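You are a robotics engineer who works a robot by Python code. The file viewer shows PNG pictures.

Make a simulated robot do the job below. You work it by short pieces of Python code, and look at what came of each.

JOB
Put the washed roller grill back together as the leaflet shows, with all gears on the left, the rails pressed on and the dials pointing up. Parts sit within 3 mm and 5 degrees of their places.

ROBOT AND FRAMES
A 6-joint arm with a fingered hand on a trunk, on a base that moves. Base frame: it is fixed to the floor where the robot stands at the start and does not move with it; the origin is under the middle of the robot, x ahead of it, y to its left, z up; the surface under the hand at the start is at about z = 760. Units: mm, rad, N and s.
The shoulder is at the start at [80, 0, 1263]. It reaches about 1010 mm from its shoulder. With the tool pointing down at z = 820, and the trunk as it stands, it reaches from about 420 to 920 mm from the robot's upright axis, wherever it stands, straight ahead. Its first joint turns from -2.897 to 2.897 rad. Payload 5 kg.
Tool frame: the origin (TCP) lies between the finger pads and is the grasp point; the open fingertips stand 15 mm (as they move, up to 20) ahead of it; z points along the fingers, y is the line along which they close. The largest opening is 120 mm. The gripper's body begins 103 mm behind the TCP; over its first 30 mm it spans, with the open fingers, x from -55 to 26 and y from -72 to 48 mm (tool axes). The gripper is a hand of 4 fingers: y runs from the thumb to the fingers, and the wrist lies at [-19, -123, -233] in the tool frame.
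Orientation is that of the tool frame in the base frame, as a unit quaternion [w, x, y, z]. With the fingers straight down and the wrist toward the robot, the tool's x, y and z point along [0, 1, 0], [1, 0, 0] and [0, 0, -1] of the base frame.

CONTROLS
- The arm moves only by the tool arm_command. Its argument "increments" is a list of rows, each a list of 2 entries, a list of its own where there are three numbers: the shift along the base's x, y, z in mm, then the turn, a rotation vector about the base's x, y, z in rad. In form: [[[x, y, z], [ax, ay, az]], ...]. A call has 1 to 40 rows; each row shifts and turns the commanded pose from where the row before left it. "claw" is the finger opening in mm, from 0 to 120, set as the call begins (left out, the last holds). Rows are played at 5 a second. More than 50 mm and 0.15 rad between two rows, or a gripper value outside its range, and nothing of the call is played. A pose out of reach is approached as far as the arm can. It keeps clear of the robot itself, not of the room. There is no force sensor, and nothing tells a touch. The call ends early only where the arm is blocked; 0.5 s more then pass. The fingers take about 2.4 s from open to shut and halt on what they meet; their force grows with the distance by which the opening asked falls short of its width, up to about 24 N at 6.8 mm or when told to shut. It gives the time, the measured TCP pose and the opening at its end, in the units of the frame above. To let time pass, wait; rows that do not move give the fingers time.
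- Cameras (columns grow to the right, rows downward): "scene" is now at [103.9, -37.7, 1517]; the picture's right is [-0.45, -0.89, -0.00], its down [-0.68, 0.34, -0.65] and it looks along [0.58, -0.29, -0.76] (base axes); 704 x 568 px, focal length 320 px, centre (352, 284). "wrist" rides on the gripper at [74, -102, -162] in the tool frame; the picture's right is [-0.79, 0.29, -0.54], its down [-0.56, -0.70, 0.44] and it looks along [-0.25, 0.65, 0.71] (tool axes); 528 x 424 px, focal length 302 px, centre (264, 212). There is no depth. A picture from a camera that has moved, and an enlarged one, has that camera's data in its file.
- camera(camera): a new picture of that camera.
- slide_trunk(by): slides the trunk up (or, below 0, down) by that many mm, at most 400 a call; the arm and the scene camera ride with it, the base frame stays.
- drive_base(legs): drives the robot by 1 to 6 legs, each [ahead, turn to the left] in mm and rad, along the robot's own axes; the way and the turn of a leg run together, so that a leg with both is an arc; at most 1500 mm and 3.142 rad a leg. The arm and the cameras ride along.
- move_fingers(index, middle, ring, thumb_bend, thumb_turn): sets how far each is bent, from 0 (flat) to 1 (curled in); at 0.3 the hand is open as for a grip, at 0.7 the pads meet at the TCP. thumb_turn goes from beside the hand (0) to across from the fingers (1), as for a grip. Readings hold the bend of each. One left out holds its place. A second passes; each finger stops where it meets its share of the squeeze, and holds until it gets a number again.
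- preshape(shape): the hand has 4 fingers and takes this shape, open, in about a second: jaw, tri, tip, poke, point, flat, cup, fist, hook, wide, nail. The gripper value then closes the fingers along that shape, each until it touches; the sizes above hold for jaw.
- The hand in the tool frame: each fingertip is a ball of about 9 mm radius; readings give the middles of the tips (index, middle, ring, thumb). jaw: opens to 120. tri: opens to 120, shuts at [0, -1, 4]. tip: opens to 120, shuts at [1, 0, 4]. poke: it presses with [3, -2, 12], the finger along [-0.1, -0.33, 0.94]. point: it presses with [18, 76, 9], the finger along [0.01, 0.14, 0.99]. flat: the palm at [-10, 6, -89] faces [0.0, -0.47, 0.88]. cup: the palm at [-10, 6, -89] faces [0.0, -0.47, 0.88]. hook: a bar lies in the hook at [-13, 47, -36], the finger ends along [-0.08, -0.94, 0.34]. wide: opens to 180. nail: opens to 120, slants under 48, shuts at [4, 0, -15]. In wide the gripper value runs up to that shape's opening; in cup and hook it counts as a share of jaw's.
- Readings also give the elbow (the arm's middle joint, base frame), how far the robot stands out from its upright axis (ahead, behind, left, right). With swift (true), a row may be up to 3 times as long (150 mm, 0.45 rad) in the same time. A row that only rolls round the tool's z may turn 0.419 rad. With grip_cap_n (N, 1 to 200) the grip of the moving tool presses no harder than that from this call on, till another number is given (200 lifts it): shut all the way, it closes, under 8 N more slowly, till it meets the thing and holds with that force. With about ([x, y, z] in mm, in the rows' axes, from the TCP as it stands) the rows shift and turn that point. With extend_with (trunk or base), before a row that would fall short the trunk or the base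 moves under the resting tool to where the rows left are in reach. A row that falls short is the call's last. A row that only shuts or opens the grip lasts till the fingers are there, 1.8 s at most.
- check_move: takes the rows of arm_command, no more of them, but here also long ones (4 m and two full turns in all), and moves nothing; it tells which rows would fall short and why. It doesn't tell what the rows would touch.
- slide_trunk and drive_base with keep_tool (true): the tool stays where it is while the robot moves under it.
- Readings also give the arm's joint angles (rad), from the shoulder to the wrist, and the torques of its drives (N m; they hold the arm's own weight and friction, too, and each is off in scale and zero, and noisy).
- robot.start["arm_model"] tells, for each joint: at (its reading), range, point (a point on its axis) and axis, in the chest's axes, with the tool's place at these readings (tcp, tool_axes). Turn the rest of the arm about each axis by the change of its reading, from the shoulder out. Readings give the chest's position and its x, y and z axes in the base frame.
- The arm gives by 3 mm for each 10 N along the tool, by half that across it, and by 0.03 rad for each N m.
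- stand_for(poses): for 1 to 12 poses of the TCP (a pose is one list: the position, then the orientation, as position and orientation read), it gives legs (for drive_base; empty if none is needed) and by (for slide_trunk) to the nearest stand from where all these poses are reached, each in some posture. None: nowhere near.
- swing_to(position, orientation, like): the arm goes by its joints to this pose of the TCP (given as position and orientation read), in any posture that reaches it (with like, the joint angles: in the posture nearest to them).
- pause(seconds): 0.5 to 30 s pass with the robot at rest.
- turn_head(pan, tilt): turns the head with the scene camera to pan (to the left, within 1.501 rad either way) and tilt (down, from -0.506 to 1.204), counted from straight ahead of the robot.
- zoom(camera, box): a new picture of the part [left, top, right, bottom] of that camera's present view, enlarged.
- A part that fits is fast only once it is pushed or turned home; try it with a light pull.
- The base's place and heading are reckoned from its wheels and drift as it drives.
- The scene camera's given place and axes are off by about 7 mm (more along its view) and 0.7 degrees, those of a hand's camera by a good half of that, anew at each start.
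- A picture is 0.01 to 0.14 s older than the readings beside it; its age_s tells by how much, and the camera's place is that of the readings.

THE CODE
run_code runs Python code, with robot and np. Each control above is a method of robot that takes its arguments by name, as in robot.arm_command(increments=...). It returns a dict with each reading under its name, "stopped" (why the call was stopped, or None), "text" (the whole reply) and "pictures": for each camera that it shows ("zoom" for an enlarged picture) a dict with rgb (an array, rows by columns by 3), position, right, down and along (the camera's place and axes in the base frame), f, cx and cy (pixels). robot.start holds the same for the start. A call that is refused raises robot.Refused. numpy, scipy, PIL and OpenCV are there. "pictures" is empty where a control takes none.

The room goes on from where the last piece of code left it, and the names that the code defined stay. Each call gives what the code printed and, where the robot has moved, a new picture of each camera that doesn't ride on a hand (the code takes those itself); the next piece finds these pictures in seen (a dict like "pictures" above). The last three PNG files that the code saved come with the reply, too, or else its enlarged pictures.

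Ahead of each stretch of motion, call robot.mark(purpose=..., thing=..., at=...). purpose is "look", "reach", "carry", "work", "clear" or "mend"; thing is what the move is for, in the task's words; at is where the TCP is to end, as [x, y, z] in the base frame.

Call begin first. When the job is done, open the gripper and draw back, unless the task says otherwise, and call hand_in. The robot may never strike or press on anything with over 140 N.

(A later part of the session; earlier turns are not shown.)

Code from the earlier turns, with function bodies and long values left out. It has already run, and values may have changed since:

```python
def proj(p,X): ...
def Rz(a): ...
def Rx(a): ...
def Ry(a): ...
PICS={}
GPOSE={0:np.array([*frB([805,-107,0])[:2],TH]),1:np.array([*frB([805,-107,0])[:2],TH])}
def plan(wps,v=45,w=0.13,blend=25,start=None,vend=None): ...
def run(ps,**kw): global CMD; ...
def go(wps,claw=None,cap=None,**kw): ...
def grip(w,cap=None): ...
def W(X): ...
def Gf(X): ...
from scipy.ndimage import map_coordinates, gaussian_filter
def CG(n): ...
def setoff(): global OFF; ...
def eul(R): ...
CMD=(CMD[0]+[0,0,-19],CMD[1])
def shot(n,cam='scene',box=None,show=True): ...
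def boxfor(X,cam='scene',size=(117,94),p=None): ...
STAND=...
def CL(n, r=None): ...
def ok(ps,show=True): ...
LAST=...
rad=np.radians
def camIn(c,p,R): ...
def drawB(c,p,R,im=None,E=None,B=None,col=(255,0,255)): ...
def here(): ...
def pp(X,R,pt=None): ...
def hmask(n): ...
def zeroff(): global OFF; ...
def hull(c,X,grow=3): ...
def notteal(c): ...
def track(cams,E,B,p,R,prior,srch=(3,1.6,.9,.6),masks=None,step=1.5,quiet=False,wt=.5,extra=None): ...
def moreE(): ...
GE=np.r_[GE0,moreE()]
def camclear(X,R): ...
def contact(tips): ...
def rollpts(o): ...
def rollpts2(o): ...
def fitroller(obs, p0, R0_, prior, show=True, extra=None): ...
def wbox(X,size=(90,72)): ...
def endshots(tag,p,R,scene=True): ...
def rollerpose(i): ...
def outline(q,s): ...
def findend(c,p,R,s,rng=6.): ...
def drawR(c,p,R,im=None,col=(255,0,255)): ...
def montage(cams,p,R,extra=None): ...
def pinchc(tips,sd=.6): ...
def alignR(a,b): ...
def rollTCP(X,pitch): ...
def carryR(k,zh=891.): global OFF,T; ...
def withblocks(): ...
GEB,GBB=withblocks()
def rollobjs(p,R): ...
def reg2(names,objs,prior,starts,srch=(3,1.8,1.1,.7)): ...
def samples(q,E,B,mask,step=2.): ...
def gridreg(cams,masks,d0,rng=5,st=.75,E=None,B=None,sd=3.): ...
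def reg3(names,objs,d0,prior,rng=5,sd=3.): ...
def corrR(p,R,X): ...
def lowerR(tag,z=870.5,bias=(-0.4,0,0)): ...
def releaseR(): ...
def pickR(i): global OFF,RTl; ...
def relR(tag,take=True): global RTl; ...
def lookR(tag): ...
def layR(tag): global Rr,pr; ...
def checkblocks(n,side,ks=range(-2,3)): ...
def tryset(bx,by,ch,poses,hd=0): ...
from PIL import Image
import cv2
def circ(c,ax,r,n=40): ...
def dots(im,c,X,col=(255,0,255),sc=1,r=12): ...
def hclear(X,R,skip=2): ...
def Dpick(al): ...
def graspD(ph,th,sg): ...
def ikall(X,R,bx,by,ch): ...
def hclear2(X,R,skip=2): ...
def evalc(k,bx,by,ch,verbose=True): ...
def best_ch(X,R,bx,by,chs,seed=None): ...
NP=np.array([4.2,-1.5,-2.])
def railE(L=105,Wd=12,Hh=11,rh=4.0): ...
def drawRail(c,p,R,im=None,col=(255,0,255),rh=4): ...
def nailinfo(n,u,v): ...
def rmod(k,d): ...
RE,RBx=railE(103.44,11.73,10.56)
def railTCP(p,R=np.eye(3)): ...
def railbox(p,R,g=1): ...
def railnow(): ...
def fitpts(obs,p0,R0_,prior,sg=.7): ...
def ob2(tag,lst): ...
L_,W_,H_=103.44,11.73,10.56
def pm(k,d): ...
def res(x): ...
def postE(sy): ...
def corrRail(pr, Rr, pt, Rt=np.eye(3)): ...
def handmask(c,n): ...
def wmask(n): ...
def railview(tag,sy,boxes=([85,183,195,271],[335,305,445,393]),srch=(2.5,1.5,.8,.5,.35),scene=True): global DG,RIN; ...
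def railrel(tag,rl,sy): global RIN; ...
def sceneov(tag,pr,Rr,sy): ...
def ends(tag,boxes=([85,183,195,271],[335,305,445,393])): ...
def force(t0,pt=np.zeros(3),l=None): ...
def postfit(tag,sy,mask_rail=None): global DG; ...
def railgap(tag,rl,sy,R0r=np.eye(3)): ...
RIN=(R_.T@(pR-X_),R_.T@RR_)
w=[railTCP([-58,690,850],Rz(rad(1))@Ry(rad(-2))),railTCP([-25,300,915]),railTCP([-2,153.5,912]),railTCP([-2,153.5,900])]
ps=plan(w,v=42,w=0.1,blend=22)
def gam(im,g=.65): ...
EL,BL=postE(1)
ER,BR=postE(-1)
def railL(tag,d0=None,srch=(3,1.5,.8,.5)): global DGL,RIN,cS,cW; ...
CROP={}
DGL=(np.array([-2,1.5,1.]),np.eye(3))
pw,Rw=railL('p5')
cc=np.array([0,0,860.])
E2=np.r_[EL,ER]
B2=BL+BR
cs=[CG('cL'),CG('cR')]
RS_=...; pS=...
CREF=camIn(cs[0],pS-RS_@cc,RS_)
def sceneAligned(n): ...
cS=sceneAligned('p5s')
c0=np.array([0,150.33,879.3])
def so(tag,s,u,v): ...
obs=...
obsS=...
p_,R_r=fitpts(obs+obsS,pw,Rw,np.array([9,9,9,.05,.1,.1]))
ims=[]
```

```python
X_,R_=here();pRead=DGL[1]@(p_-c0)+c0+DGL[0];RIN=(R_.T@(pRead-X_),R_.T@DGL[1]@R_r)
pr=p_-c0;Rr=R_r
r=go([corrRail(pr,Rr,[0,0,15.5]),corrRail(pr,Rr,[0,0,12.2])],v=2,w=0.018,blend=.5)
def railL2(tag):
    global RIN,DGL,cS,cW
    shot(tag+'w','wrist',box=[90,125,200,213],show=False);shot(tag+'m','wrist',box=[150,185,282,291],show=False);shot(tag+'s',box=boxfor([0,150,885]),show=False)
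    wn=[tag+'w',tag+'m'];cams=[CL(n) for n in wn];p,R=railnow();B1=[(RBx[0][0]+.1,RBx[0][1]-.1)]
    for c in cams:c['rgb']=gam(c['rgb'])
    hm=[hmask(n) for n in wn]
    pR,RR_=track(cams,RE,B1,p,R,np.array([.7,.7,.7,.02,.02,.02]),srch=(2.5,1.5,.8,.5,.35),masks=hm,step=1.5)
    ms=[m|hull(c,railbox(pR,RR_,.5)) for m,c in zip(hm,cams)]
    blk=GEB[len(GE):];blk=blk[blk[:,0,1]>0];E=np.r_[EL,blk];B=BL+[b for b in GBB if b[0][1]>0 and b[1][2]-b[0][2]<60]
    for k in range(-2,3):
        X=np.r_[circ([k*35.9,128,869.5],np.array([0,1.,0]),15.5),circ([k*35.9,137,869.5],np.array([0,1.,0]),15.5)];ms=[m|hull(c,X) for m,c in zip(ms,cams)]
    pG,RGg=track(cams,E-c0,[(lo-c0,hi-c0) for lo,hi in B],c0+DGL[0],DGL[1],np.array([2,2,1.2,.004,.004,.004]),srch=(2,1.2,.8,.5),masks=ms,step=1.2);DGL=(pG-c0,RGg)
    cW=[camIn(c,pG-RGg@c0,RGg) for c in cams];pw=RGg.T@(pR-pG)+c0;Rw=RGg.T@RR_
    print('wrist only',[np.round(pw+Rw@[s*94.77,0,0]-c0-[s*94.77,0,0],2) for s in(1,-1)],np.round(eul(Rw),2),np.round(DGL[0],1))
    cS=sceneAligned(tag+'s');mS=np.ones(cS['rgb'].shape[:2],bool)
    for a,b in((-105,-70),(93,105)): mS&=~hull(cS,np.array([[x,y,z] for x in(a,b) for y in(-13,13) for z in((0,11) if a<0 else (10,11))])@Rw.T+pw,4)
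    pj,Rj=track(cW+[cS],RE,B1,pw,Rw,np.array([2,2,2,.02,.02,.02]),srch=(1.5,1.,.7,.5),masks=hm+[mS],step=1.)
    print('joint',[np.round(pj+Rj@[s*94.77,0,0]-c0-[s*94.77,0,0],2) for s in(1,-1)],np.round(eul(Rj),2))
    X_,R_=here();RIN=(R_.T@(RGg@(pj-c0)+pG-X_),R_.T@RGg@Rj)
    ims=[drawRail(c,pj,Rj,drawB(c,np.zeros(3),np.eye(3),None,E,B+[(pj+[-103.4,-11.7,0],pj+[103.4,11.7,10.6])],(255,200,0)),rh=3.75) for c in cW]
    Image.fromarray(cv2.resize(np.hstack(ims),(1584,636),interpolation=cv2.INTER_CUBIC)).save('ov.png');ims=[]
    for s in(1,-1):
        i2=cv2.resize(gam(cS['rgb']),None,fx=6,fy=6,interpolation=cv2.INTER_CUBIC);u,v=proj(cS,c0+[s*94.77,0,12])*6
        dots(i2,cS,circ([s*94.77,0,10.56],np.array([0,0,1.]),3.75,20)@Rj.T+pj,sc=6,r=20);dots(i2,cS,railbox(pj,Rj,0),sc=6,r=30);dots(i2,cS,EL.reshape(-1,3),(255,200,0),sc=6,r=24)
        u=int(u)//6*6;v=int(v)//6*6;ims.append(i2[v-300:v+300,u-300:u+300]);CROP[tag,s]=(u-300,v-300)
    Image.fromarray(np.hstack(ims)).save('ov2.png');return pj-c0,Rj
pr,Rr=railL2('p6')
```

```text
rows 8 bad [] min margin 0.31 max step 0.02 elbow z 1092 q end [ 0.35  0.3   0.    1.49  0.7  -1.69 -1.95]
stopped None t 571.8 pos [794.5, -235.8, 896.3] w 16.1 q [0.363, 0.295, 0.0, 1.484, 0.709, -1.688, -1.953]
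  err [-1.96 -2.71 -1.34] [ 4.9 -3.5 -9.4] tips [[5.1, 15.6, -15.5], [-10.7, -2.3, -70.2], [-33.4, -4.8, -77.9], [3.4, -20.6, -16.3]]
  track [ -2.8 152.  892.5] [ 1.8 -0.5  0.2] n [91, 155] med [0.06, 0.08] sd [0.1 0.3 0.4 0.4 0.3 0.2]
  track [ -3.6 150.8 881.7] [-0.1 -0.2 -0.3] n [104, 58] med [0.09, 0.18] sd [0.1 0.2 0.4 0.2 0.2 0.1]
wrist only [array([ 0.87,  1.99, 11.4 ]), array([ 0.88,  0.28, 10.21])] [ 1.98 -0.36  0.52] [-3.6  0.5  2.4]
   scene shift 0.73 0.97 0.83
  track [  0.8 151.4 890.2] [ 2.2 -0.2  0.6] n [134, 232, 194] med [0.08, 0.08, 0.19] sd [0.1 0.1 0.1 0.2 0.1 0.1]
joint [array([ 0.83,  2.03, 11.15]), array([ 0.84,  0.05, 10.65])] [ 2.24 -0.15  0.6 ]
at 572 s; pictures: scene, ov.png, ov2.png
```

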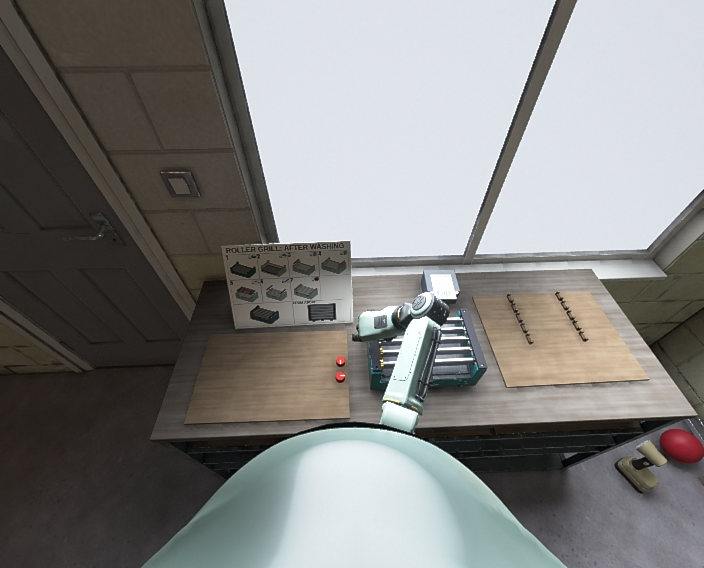

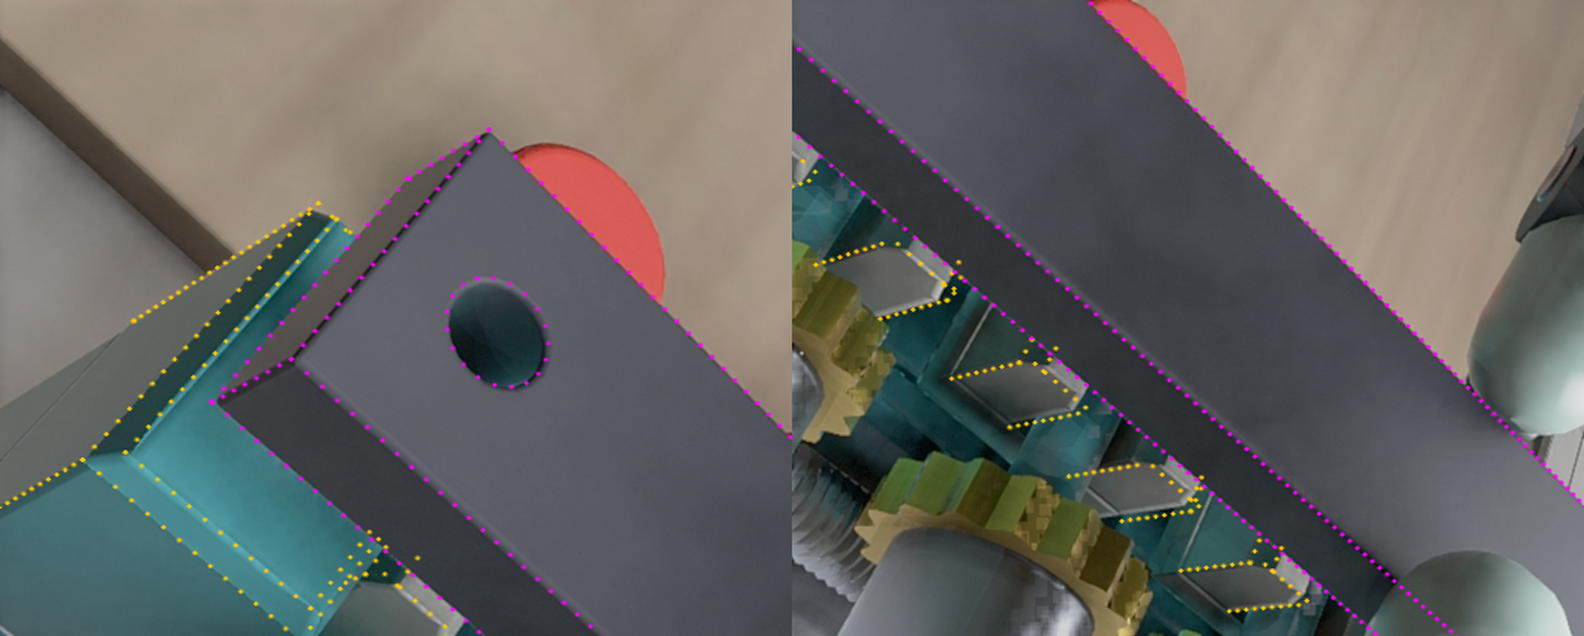

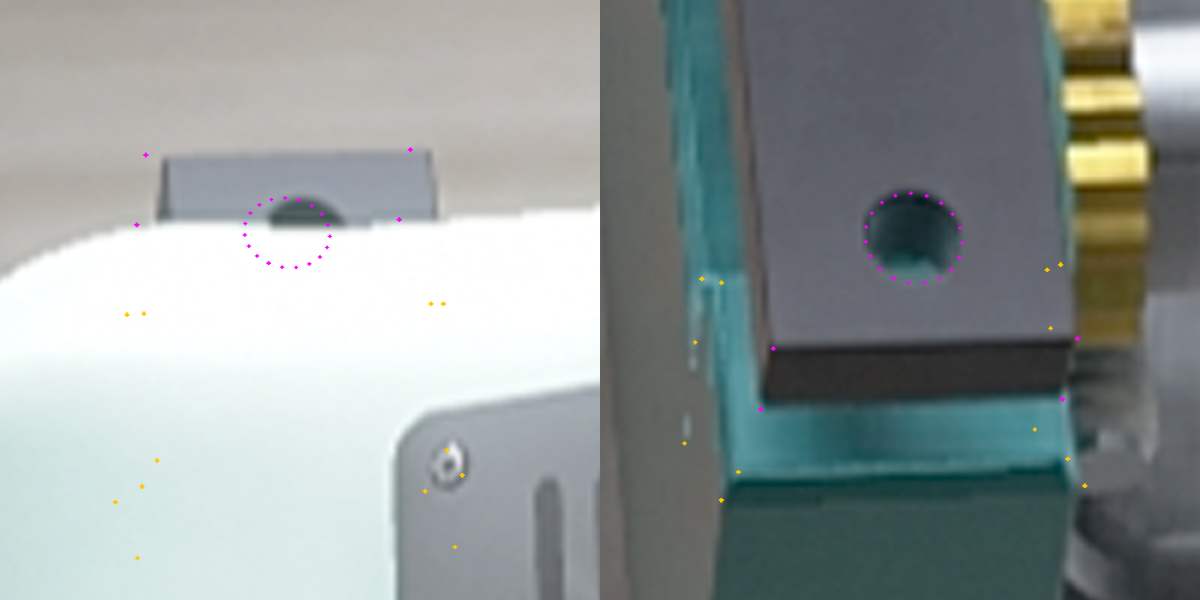

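```python
obs=[(cW[0],X,np.array([(u+.5)/1.5,(v+.5)/1.5])) for X,u,v in[((-L_,W_,H_),487,130),((-L_,-W_,H_),294,358),((-L_,-W_,0),214,403),((-94.77,0,H_),497.5,333)]]
obsS=[(cS,X,so('p6',s,u,v)) for X,s,u,v in[((L_,W_,H_),1,165,157),((L_,-W_,H_),1,430,150),((-94.77,0,H_),-1,911,234),((-L_,W_,H_),-1,770,347),((-L_,-W_,H_),-1,1074,337),((-L_,W_,0),-1,762,404),((-L_,-W_,0),-1,1062,394)]]
p_,R_r=fitpts(obs+obsS,pr+c0,Rr,np.array([9,9,9,.05,.1,.1]))
print([np.round(p_+R_r@[s*94.77,0,0]-c0-[s*94.77,0,0],2) for s in(1,-1)],np.round(eul(R_r),2))
```

```text
res [[1.6, 1.0], [0.3, -1.1], [-1.0, -0.6], [-0.8, 0.9], [-0.7, -0.5], [-0.7, -0.6], [0.3, 0.4], [0.2, 0.0], [0.4, -0.1], [0.0, 0.6], [0.4, 0.5]]
   sd [0.05 0.15 0.24 0.34 0.12 0.07]
[array([ 0.93,  0.44, 11.18]), array([ 0.94, -0.17, 10.69])] [ 0.87 -0.15  0.19]
at 572 s; pictures: none, as the robot has not moved
```

```python
X_,R_=here();pRead=DGL[1]@(p_-c0)+c0+DGL[0];RIN=(R_.T@(pRead-X_),R_.T@DGL[1]@R_r);pr=p_-c0;Rr=R_r
t0=np.array(LAST['joint torques']);Rt=Rx(rad(.5))@Rz(rad(.1))
r=go([corrRail(pr,Rr,[0,0,9.5],Rt),corrRail(pr,Rr,[0,0,1.5],Rt)],v=2.2,w=0.012,blend=.5)
print(force(t0,NP))
def lookL(tag):
    shot(tag+'w','wrist',box=[90,125,200,213],show=False);shot(tag+'s',box=boxfor([0,150,885]),show=False)
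    c=CG(tag+'s');ims=[]
    for s in(1,-1):
        u,v=proj(c,c0+[s*94.77,0,8]).astype(int);ims.append(cv2.resize(gam(c['rgb'])[v-32:v+32,u-50:u+50],(500,318),interpolation=cv2.INTER_CUBIC))
    Image.fromarray(np.hstack([cv2.resize(gam(PICS[tag+'w']['rgb']),(792,636),interpolation=cv2.INTER_CUBIC),np.vstack(ims)])).save('ov.png')
lookL('p7')
```

```text
rows 7 bad [] min margin 0.31 max step 0.01 elbow z 1091 q end [ 0.35  0.29  0.    1.47  0.69 -1.68 -1.96]
stopped None t 573.5 pos [794.2, -234.6, 887.2] w 15.7 q [0.36, 0.291, 0.0, 1.464, 0.698, -1.667, -1.967]
  err [-1.35 -1.72 -0.98] [ 4.4 -5.  -7. ] tips [[4.9, 16.4, -13.0], [-11.5, -2.1, -69.5], [-33.4, -4.8, -77.9], [3.4, -20.6, -16.3]]
[-0.  -0.8  0.8]
at 573 s; pictures: scene, ov.png
```

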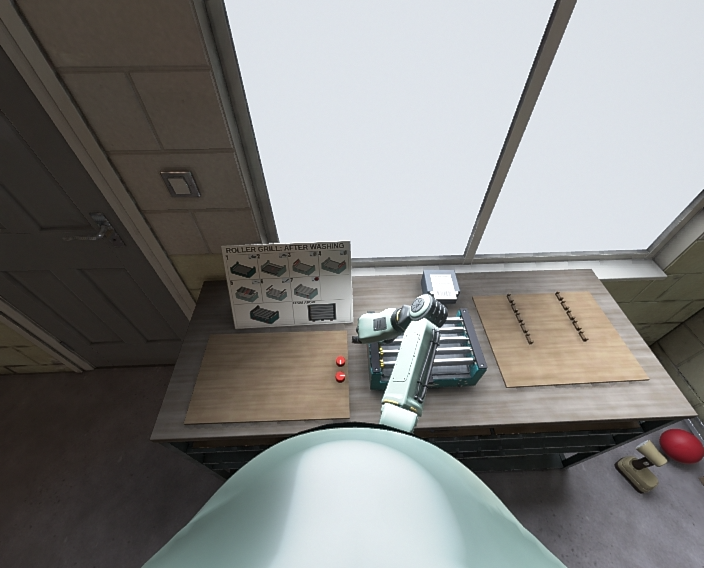

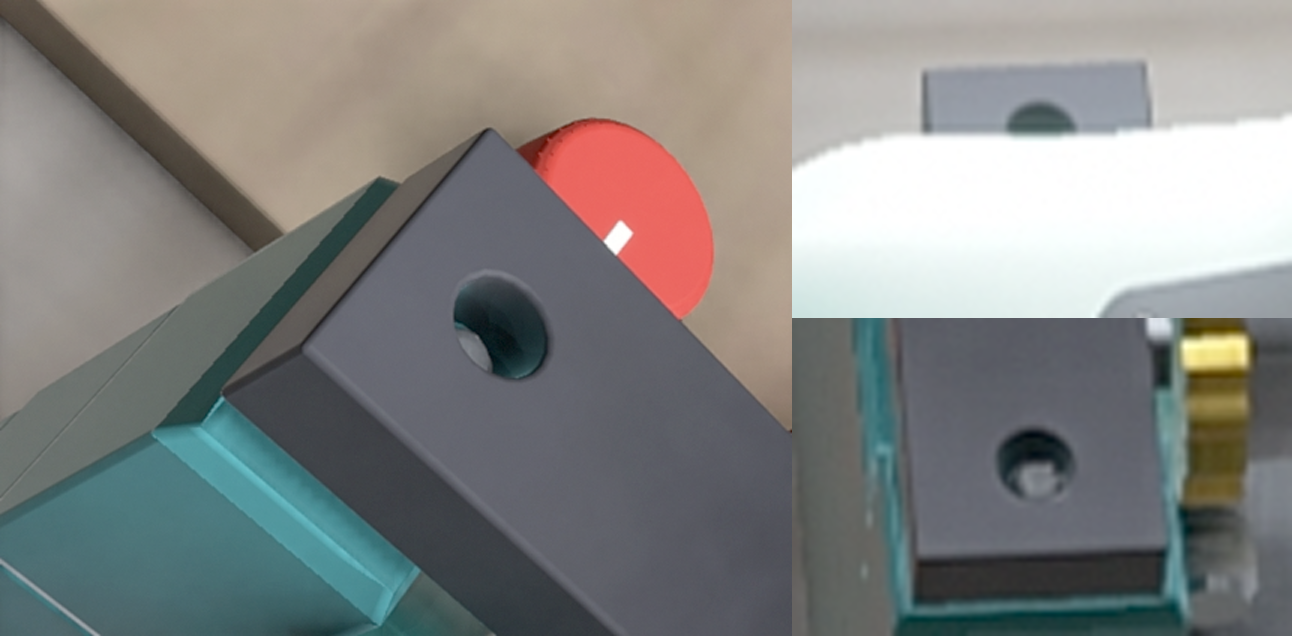

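```python
robot.mark(purpose='work',thing='rail',at=W([85,150.3,888]).tolist())
r=grip(28)
setoff();X_,R_=here();Rpress=R_.copy();NPrel=X_+R_@NP;print(NPrel)
lookL('p8')
r=go([(CMD[0]+[0,0,20],CMD[1])],v=9,w=.02)
r=go([pp(np.array([86-3.5,150.8,901]),Rpress,NP)],claw=0,cap=24,v=22,w=.02)
X_,R_=here();print(X_+R_@NP);t0=np.array(LAST['joint torques'])
shot('p9w','wrist',box=[170,190,370,350])
```

```text
stopped None t 575.0 pos [794.1, -234.6, 887.2] w 28.1 q [0.36, 0.291, 0.0, 1.464, 0.698, -1.667, -1.967]
  err [-1.45 -1.72 -0.98] [ 4.4 -5.  -7. ] tips [[3.8, 24.9, -13.1], [-11.1, -3.9, -56.1], [-33.0, -8.5, -65.9], [3.8, -24.7, -15.6]]
[ -7.85 154.   887.66]
rows 5 bad [] min margin 0.29 max step 0.01 elbow z 1091 q end [ 0.35  0.3   0.    1.52  0.7  -1.72 -1.93]
stopped None t 576.2 pos [793.9, -234.8, 906.9] w 28.1 q [0.36, 0.293, 0.0, 1.52, 0.703, -1.71, -1.93]
  err [-1.65 -1.92 -1.28] [ 4.4 -7.  -8.9] tips [[3.8, 24.9, -13.1], [-11.1, -3.9, -56.1], [-33.0, -8.5, -65.9], [3.8, -24.7, -15.6]]
rows 8 bad [] min margin 0.30 max step 0.08 elbow z 1095 q end [ 0.3   0.53  0.    1.13  0.69 -1.56 -1.98]
stopped None t 578.3 pos [878.5, -266.3, 900.1] w 0.1 q [0.3, 0.522, 0.0, 1.14, 0.689, -1.559, -1.981]
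  err [-0.9   0.41 -1.42] [ 5.1 -3.2 -9.1] tips [[5.8, 4.4, -15.3], [-11.1, -4.3, -57.7], [-34.0, -7.7, -68.0], [3.5, -8.7, -17.3]]
[ 82.3  153.   900.57]
at 578 s; pictures: scene, ov.png, p9w.png
```

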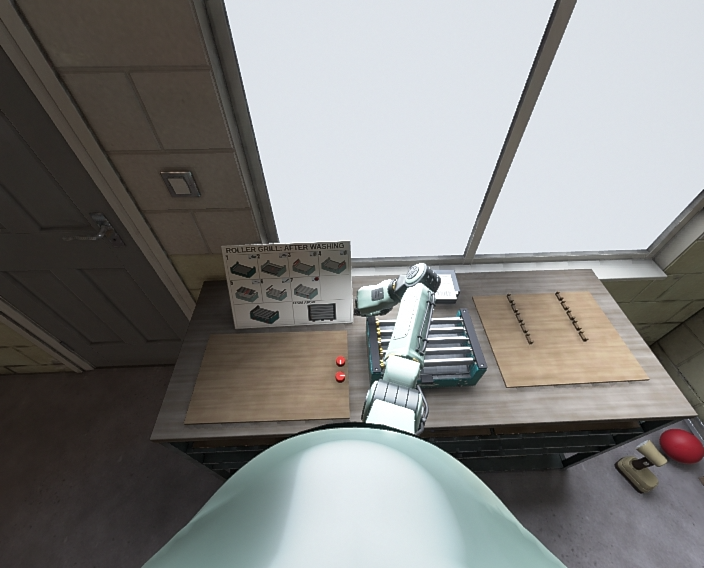

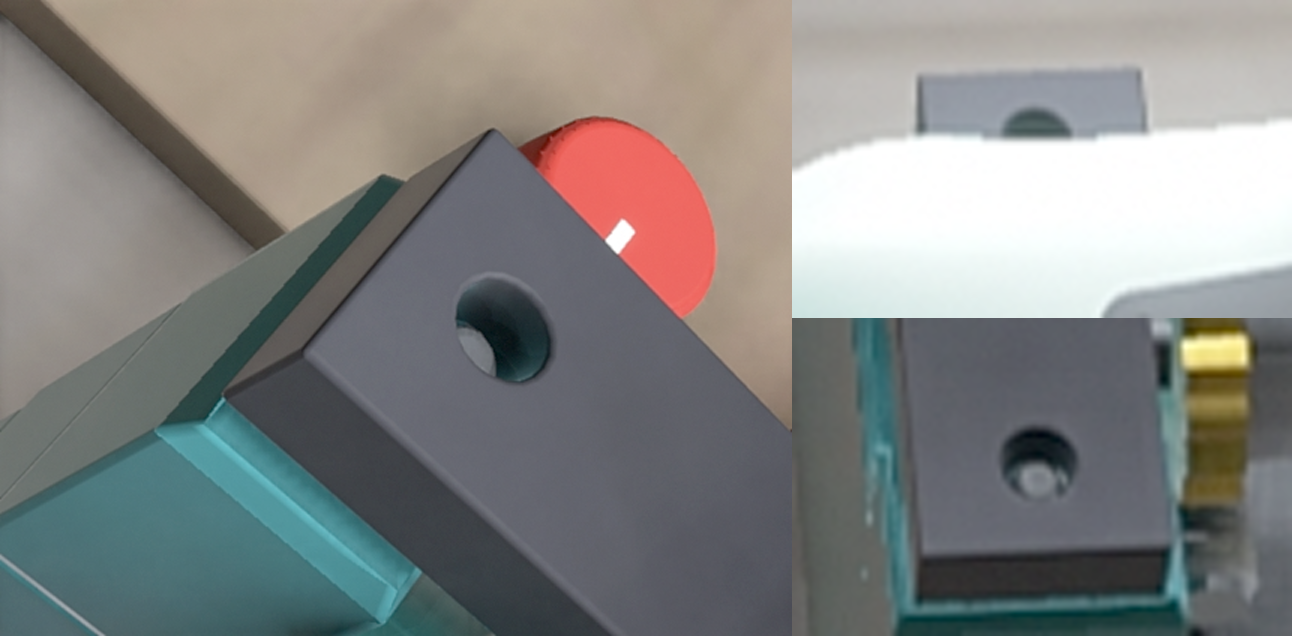

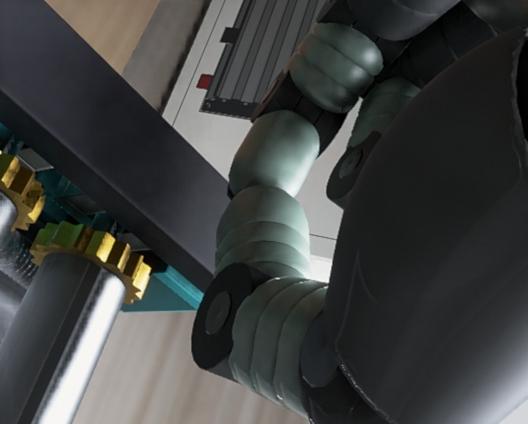

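```python
A=Rz(GPOSE[STAND][2])
r=go([(CMD[0]+A@[0,-1.5,-7],CMD[1]),(CMD[0]+A@[0,-1.5,-28],CMD[1])],v=4.5,w=.02,blend=1)
X_,R_=here();print(X_+R_@NP,force(t0,NP));shot('p10w','wrist',box=[170,190,370,350])
```

```text
rows 9 bad [] min margin 0.45 max step 0.01 elbow z 1138 q end [ 0.3   0.54  0.    1.04  0.69 -1.5  -2.04]
stopped None t 580.3 pos [878.9, -269.8, 888.5] w 0.1 q [0.307, 0.539, 0.0, 1.065, 0.7, -1.517, -2.025]
  err [ 0.02 -1.68 14.98] [  7.1 -13.9  -8.3] tips [[5.9, 4.3, -15.0], [-10.9, -3.2, -69.8], [-32.6, -5.4, -76.9], [3.0, -7.9, -18.2]]
[ 83.86 149.84 888.92] [-1.5  3.  27.9]
at 580 s; pictures: scene, p10w.png
```

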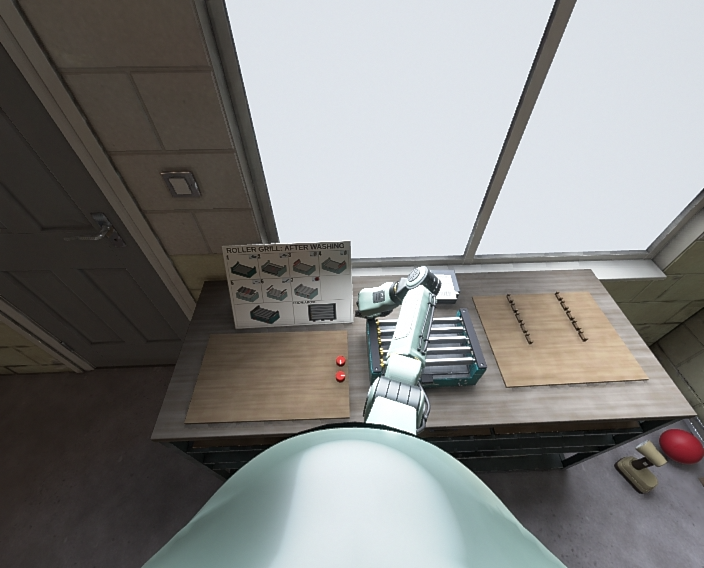

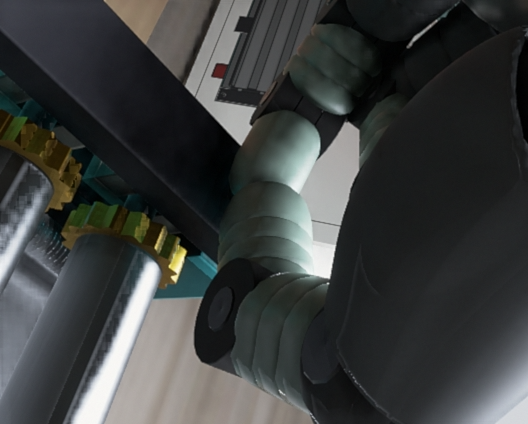

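```python
robot.mark(purpose='work',thing='rail',at=W([-84,150.3,888]).tolist())
up=(CMD[0]+[0,0,31],CMD[1])
f0=(up[0]+A@[-166,1.5,0],CMD[1]);f1=(f0[0]+[0,0,-6],CMD[1])
r=go([up,f0,f1],v=28,w=.02,blend=5)
X_,R_=here();n_=X_+R_@NP;print(n_);t0=np.array(LAST['joint torques'])
assert abs(n_[1]-151.3)<4 and abs(n_[0]+84)<4
r=go([(CMD[0]+[0,0,888.5-n_[2]-16],CMD[1])],v=4.5,w=.02)
X_,R_=here();print(X_+R_@NP,force(t0,NP));shot('p11s',box=boxfor([0,150,885]))
```

```text
rows 11 bad [] min margin 0.21 max step 0.12 elbow z 1073 q end [ 0.43  0.14  0.    1.71  0.71 -1.79 -1.97]
stopped None t 582.8 pos [721.1, -214.7, 894.9] w 0.1 q [0.44, 0.129, 0.0, 1.709, 0.716, -1.78, -1.972]
  err [-2.25 -4.62 -3.62] [  3.5  -2.9 -11.3] tips [[5.9, 4.3, -15.0], [-10.9, -3.2, -69.8], [-32.6, -5.4, -76.9], [3.3, -8.5, -16.7]]
[-83.27 147.82 895.37]
rows 8 bad [] min margin 0.22 max step 0.01 elbow z 1071 q end [ 0.43  0.12  0.    1.66  0.7  -1.74 -2.01]
stopped None t 584.6 pos [722.5, -213.4, 887.5] w 0.1 q [0.438, 0.129, 0.0, 1.681, 0.719, -1.759, -1.991]
  err [-0.85 -3.32 11.86] [  6.8 -13.5  -6. ] tips [[5.9, 4.3, -15.0], [-10.9, -3.2, -69.8], [-32.6, -5.4, -76.9], [3.1, -8.5, -18.6]]
[-82.39 149.5  887.92] [ 1.7  1.8 30.5]
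at 585 s; pictures: scene, p11s.png
```

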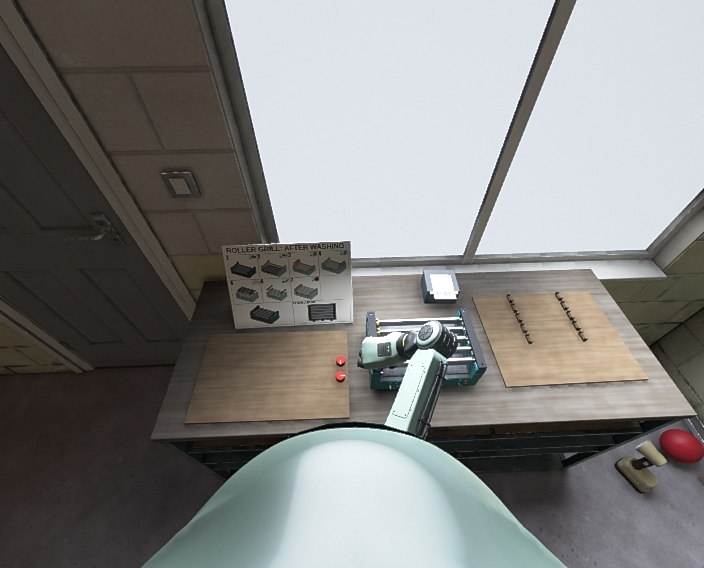

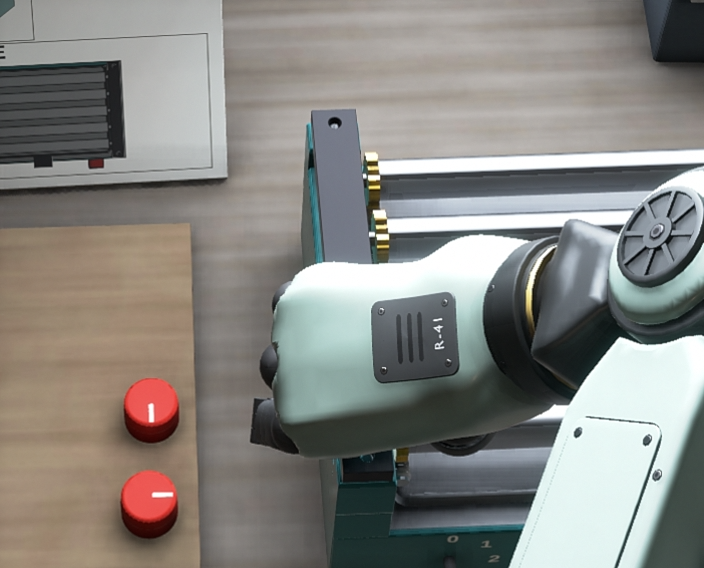

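```python
robot.mark(purpose='work',thing='rail',at=W([-14,150.3,885]).tolist())
r=go([(CMD[0]+[0,0,31],CMD[1])],v=14,w=.02)
r=go([pp([-16,152.6,903],Rpress,NP),pp([-16,152.6,898.5],Rpress,NP)],claw=29,v=18,w=.02,blend=4)
X_,R_=here();print(X_+R_@NP,LAST['width'])
d=np.array([-16,152.8,885.8])-(X_+R_@NP);assert LAST['width']>27 and abs(d[:2]).max()<4
t0=np.array(LAST['joint torques'])
r=go([(CMD[0]+A@[d[0],d[1],-2],CMD[1]),(CMD[0]+A@d,CMD[1])],v=4,w=.02,blend=1)
X_,R_=here();print(X_+R_@NP,force(t0,NP));lookL('p12');Image.open('ov.png').save('ov2.png')
assert force(t0,NP)[2]<5
r=grip(0,10);X1,R1_=here();t0=np.array(LAST['joint torques'])
r=go([(CMD[0]+[0,0,5.5],CMD[1])],v=3,w=.02)
X_,R_=here();print(X_-X1,force(t0,NP));lookL('p13')
```

```text
rows 5 bad [] min margin 0.21 max step 0.02 elbow z 1072 q end [ 0.42  0.14  0.    1.73  0.71 -1.8  -1.95]
stopped None t 586.2 pos [722.5, -211.5, 905.4] w 0.1 q [0.436, 0.133, 0.0, 1.738, 0.719, -1.803, -1.95]
  err [-0.85 -1.42 -1.24] [ 4.8 -3.1 -7.1] tips [[5.9, 4.3, -15.0], [-10.9, -3.2, -69.8], [-32.6, -5.4, -76.9], [2.7, -8.4, -16.4]]
rows 7 bad [] min margin 0.21 max step 0.04 elbow z 1074 q end [ 0.36  0.28  0.    1.52  0.7  -1.71 -1.95]
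stopped None t 587.9 pos [787.5, -232.9, 897.7] w 29.0 q [0.368, 0.279, 0.0, 1.513, 0.702, -1.703, -1.95]
  err [ 0.08 -1.48 -1.32] [ 5.1 -1.1 -7.2] tips [[4.0, 23.9, -15.3], [-12.2, -3.7, -56.0], [-33.1, -8.1, -65.7], [2.7, -24.8, -16.0]]
[-14.64 153.35 898.18] 29.0
rows 6 bad [] min margin 0.30 max step 0.01 elbow z 1089 q end [ 0.36  0.27  0.    1.49  0.7  -1.68 -1.97]
stopped None t 589.3 pos [784.5, -231.7, 884.1] w 29.0 q [0.37, 0.269, 0.0, 1.492, 0.7, -1.679, -1.972]
  err [-1.45 -0.24 -2.53] [ 4.8 -3.1 -7.1] tips [[4.0, 23.9, -15.3], [-12.2, -3.7, -56.0], [-33.1, -8.1, -65.7], [2.7, -24.8, -16.0]]
[-17.87 153.45 884.57] [-0.2  0.   0.5]
stopped None t 591.0 pos [784.7, -232.4, 884.9] w 16.3 q [0.368, 0.269, 0.0, 1.494, 0.7, -1.679, -1.969]
  err [-1.25 -0.94 -1.73] [ 2.5 -4.6 -7.4] tips [[5.7, 16.7, -13.9], [-11.3, -4.0, -64.9], [-32.9, -7.5, -73.6], [3.5, -19.9, -16.0]]
rows 4 bad [] min margin 0.31 max step 0.01 elbow z 1090 q end [ 0.36  0.27  0.    1.5   0.7  -1.69 -1.96]
stopped None t 592.3 pos [785.5, -232.8, 889.8] w 13.7 q [0.368, 0.269, 0.0, 1.504, 0.702, -1.688, -1.962]
  err [-0.45 -1.34 -2.33] [ 4.7 -5.1 -9. ] tips [[4.4, 14.2, -14.2], [-11.9, -1.5, -69.2], [-33.6, -5.0, -76.6], [3.0, -13.9, -19.6]]
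[ 0.89 -0.1   4.9 ] [-0.8  4.6 -1.4]
at 593 s; pictures: scene, ov2.png, ov.png
```

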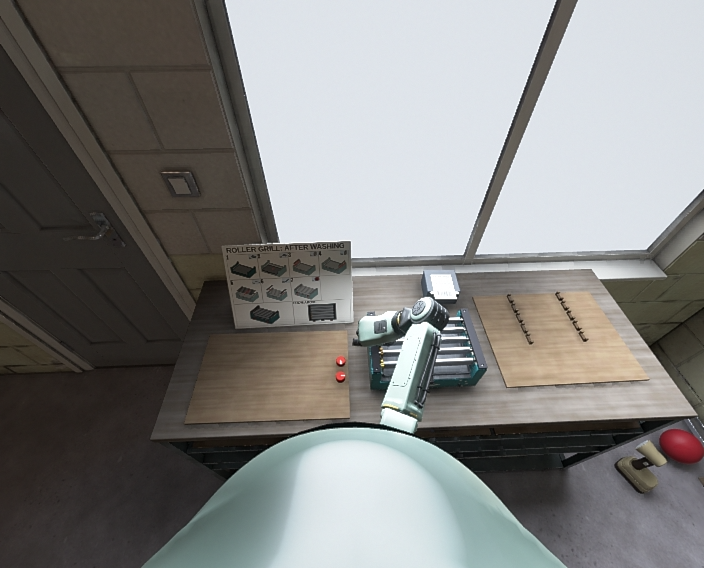

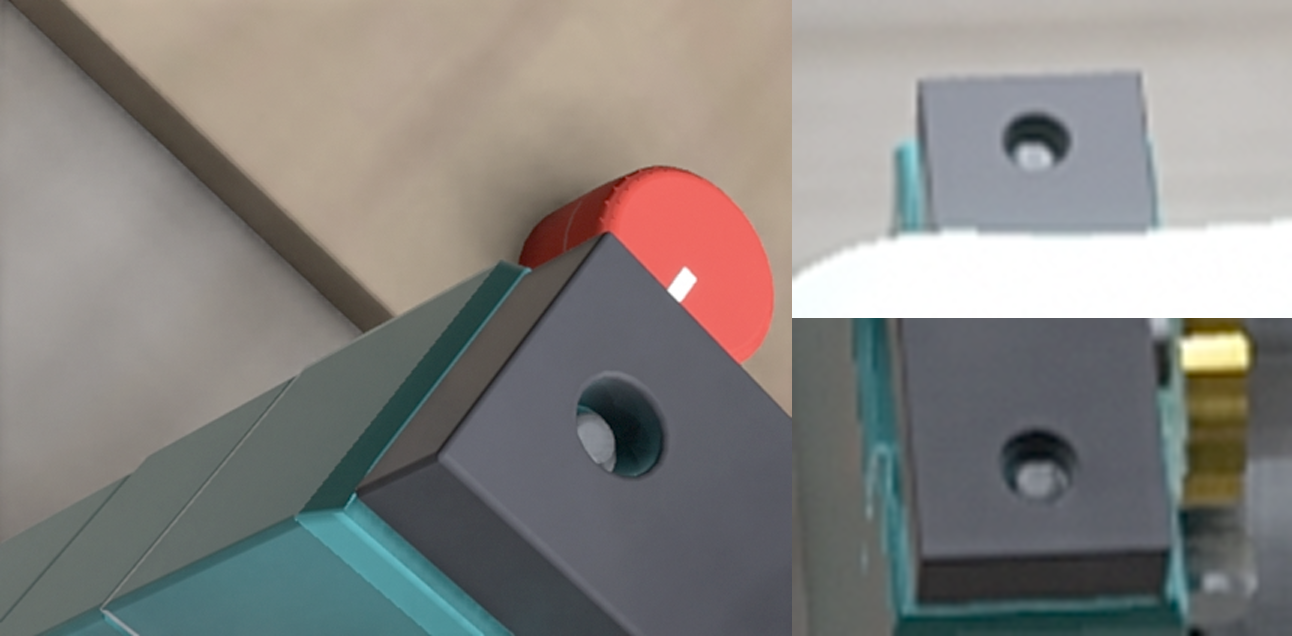

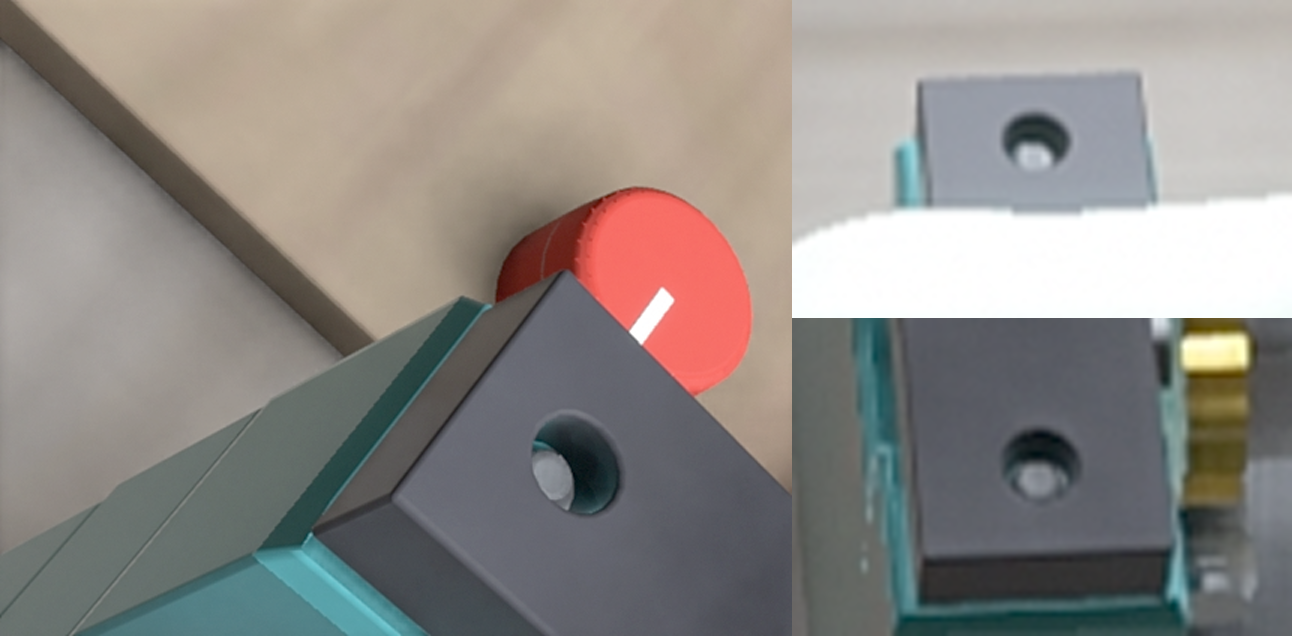

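```python
def redmask(im):
    g=im.astype(float);return (g[...,0]>1.7*g[...,1]+8)&(g[...,0]>1.7*g[...,2]+8)
shot('d0',box=boxfor([-35,255,780]),show=False)
c=CG('d0');u,v=proj(c,np.array([-35,255,780.])).astype(int);CR0=(u-60,v-95)
i1=cv2.resize(c['rgb'][v-95:v+95,u-60:u+60],None,fx=5,fy=5,interpolation=cv2.INTER_CUBIC)
i2=cv2.resize(gam(PICS['q2w3']['rgb'])[20:210,130:290],None,fx=5,fy=5,interpolation=cv2.INTER_CUBIC)
Image.fromarray(np.hstack([i1,i2])).save('ov.png')
ims=[]
for n,s in(('cL',1),('cR',-1)):
    c=CG(n);u,v=proj(c,np.array([-110,s*104.8,793.])).astype(int);ims.append(cv2.resize(gam(c['rgb'])[v-55:v+35,u-50:u+70],None,fx=6,fy=6,interpolation=cv2.INTER_CUBIC))
Image.fromarray(np.hstack(ims)).save('ov2.png')
# earlier pictures that show a shaft from near
out=[]
for n,p in PICS.items():
    if n.startswith('_') or 'last' not in p or p['last'] is None: continue
    try: c=CL(n) if p['cam']=='wrist' else CG(n)
    except Exception: continue
    for s in(1,-1):
        X=np.array([-110,s*104.8,793.]);d=(X-c['position'])@c['along']
        if d<30 or c['position'][0]>-112: continue
        u,v=proj(c,X);H,Wd=c['rgb'].shape[:2]
        if 20<u<Wd-20 and 20<v<H-20: out.append((round(c['f']/d,2),n,s,np.round(c['position']).tolist()))
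print(sorted(out,reverse=True)[:25])
```

```text
[(np.float64(4.88), 'z63c', -1, [-767.0, 392.0, 1631.0]), (np.float64(4.88), 'z62c', -1, [-766.0, 392.0, 1631.0]), (np.float64(4.86), 'z64c', 1, [-766.0, 392.0, 1631.0]), (np.float64(4.79), 'w59a', -1, [-337.0, -108.0, 885.0]), (np.float64(3.58), 'z57R', -1, [-766.0, 391.0, 1631.0]), (np.float64(3.56), 'z57L', 1, [-766.0, 391.0, 1631.0]), (np.float64(3.53), 'w58a', -1, [-437.0, -105.0, 885.0]), (np.float64(3.43), 'w58b', 1, [-437.0, -105.0, 885.0]), (np.float64(3.24), 'w57a', -1, [-475.0, -109.0, 882.0]), (np.float64(3.18), 'h7ca', -1, [-221.0, -245.0, 991.0]), (np.float64(3.17), 'w57b', 1, [-475.0, -109.0, 882.0]), (np.float64(3.16), 'h7i', -1, [-222.0, -247.0, 991.0]), (np.float64(3.14), 'h7wa', -1, [-217.0, -248.0, 1002.0]), (np.float64(2.31), 'w60', 1, [-332.0, -104.0, 898.0]), (np.float64(2.17), 'w61', 1, [-352.0, -67.0, 979.0]), (np.float64(2.15), 'g66R', -1, [-507.0, -396.0, 1631.0]), (np.float64(1.99), 'q2s3', 1, [-497.0, 236.0, 1732.0]), (np.float64(1.99), 'p1d', 1, [-498.0, 236.0, 1732.0]), (np.float64(1.99), 'd0', 1, [-498.0, 237.0, 1732.0]), (np.float64(1.99), 'cL', 1, [-498.0, 236.0, 1732.0]), (np.float64(1.98), 'q9s', -1, [-501.0, 238.0, 1732.0]), (np.float64(1.98), 'q5s', -1, [-497.0, 236.0, 1732.0]), (np.float64(1.98), 'q3s', -1, [-497.0, 236.0, 1732.0]), (np.float64(1.98), 'q11s', -1, [-498.0, 236.0, 1732.0]), (np.float64(1.98), 'p5t', -1, [-498.0, 236.0, 1732.0])]
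at 596 s; pictures: ov.png, ov2.png
```

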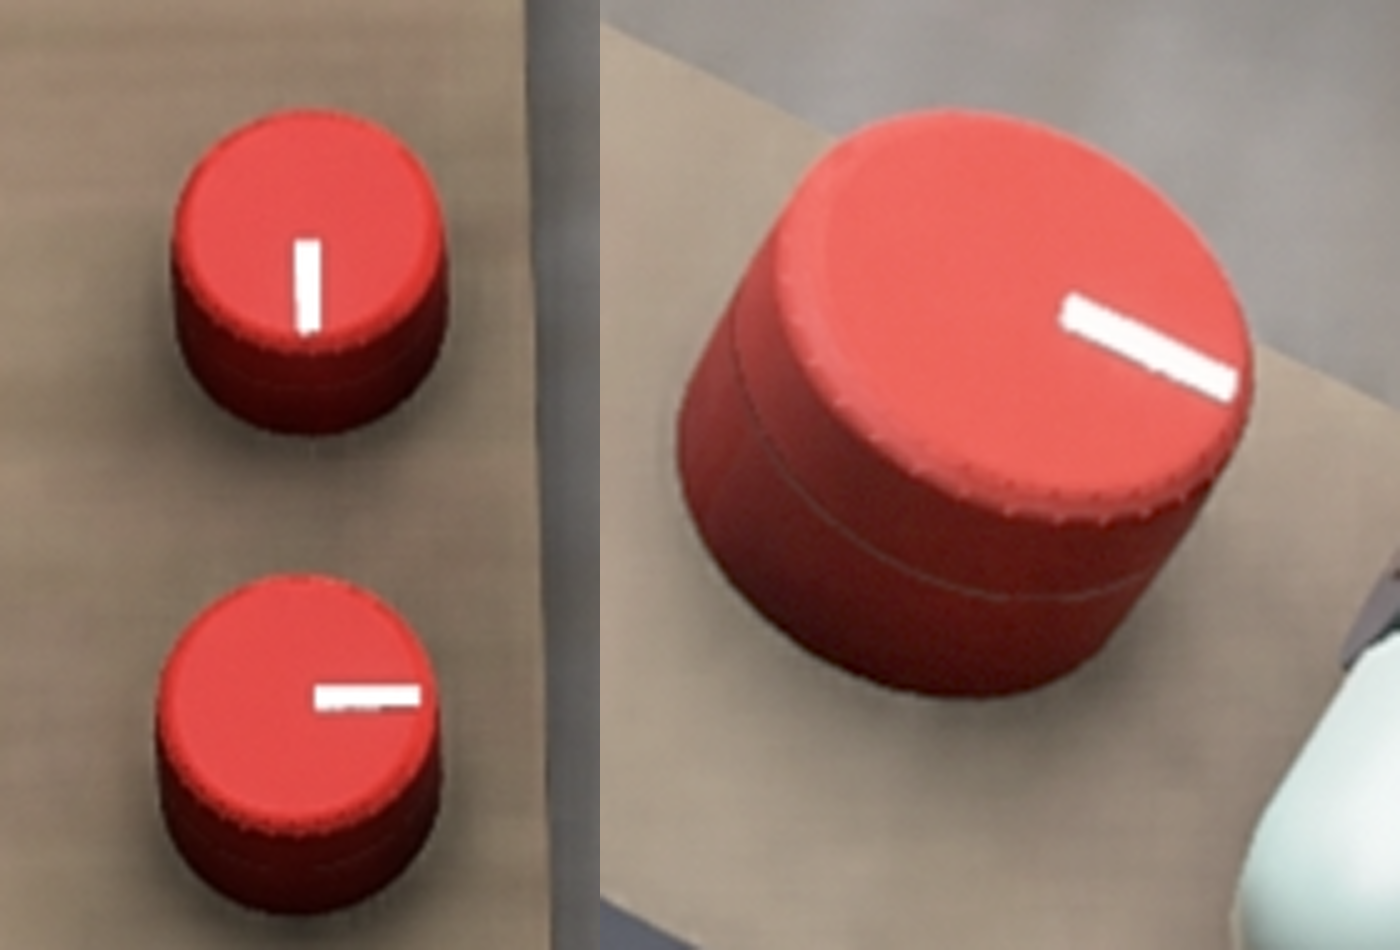

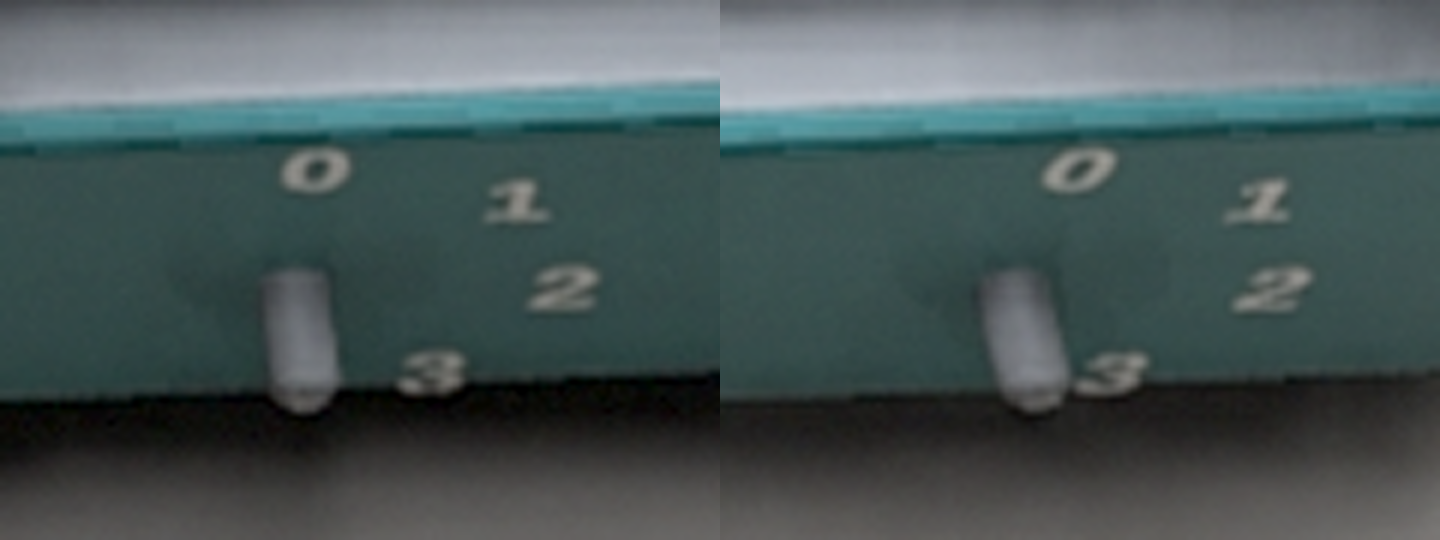

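```python
ims=[];SH={}
for n,s,k in(('w59a',-1,8),('w58b',1,10),('h7ca',-1,8),('z64c',1,8),('w60',1,10),('g66R',-1,10)):
    p=PICS[n];c=CL(n) if p['cam']=='wrist' else CG(n);u,v=proj(c,np.array([-110,s*104.8,793.])).astype(int);h=250//k
    im=cv2.copyMakeBorder(gam(c['rgb']),60,60,60,60,cv2.BORDER_CONSTANT)[v+60-h:v+60+h,u+60-h:u+60+h];ims.append(cv2.resize(im,(500,500),interpolation=cv2.INTER_CUBIC));SH[n]=(u-h,v-h,500/(2*h))
Image.fromarray(np.vstack([np.hstack(ims[:3]),np.hstack(ims[3:])])).save('ov.png')
```

```text
at 596 s; pictures: ov.png
```

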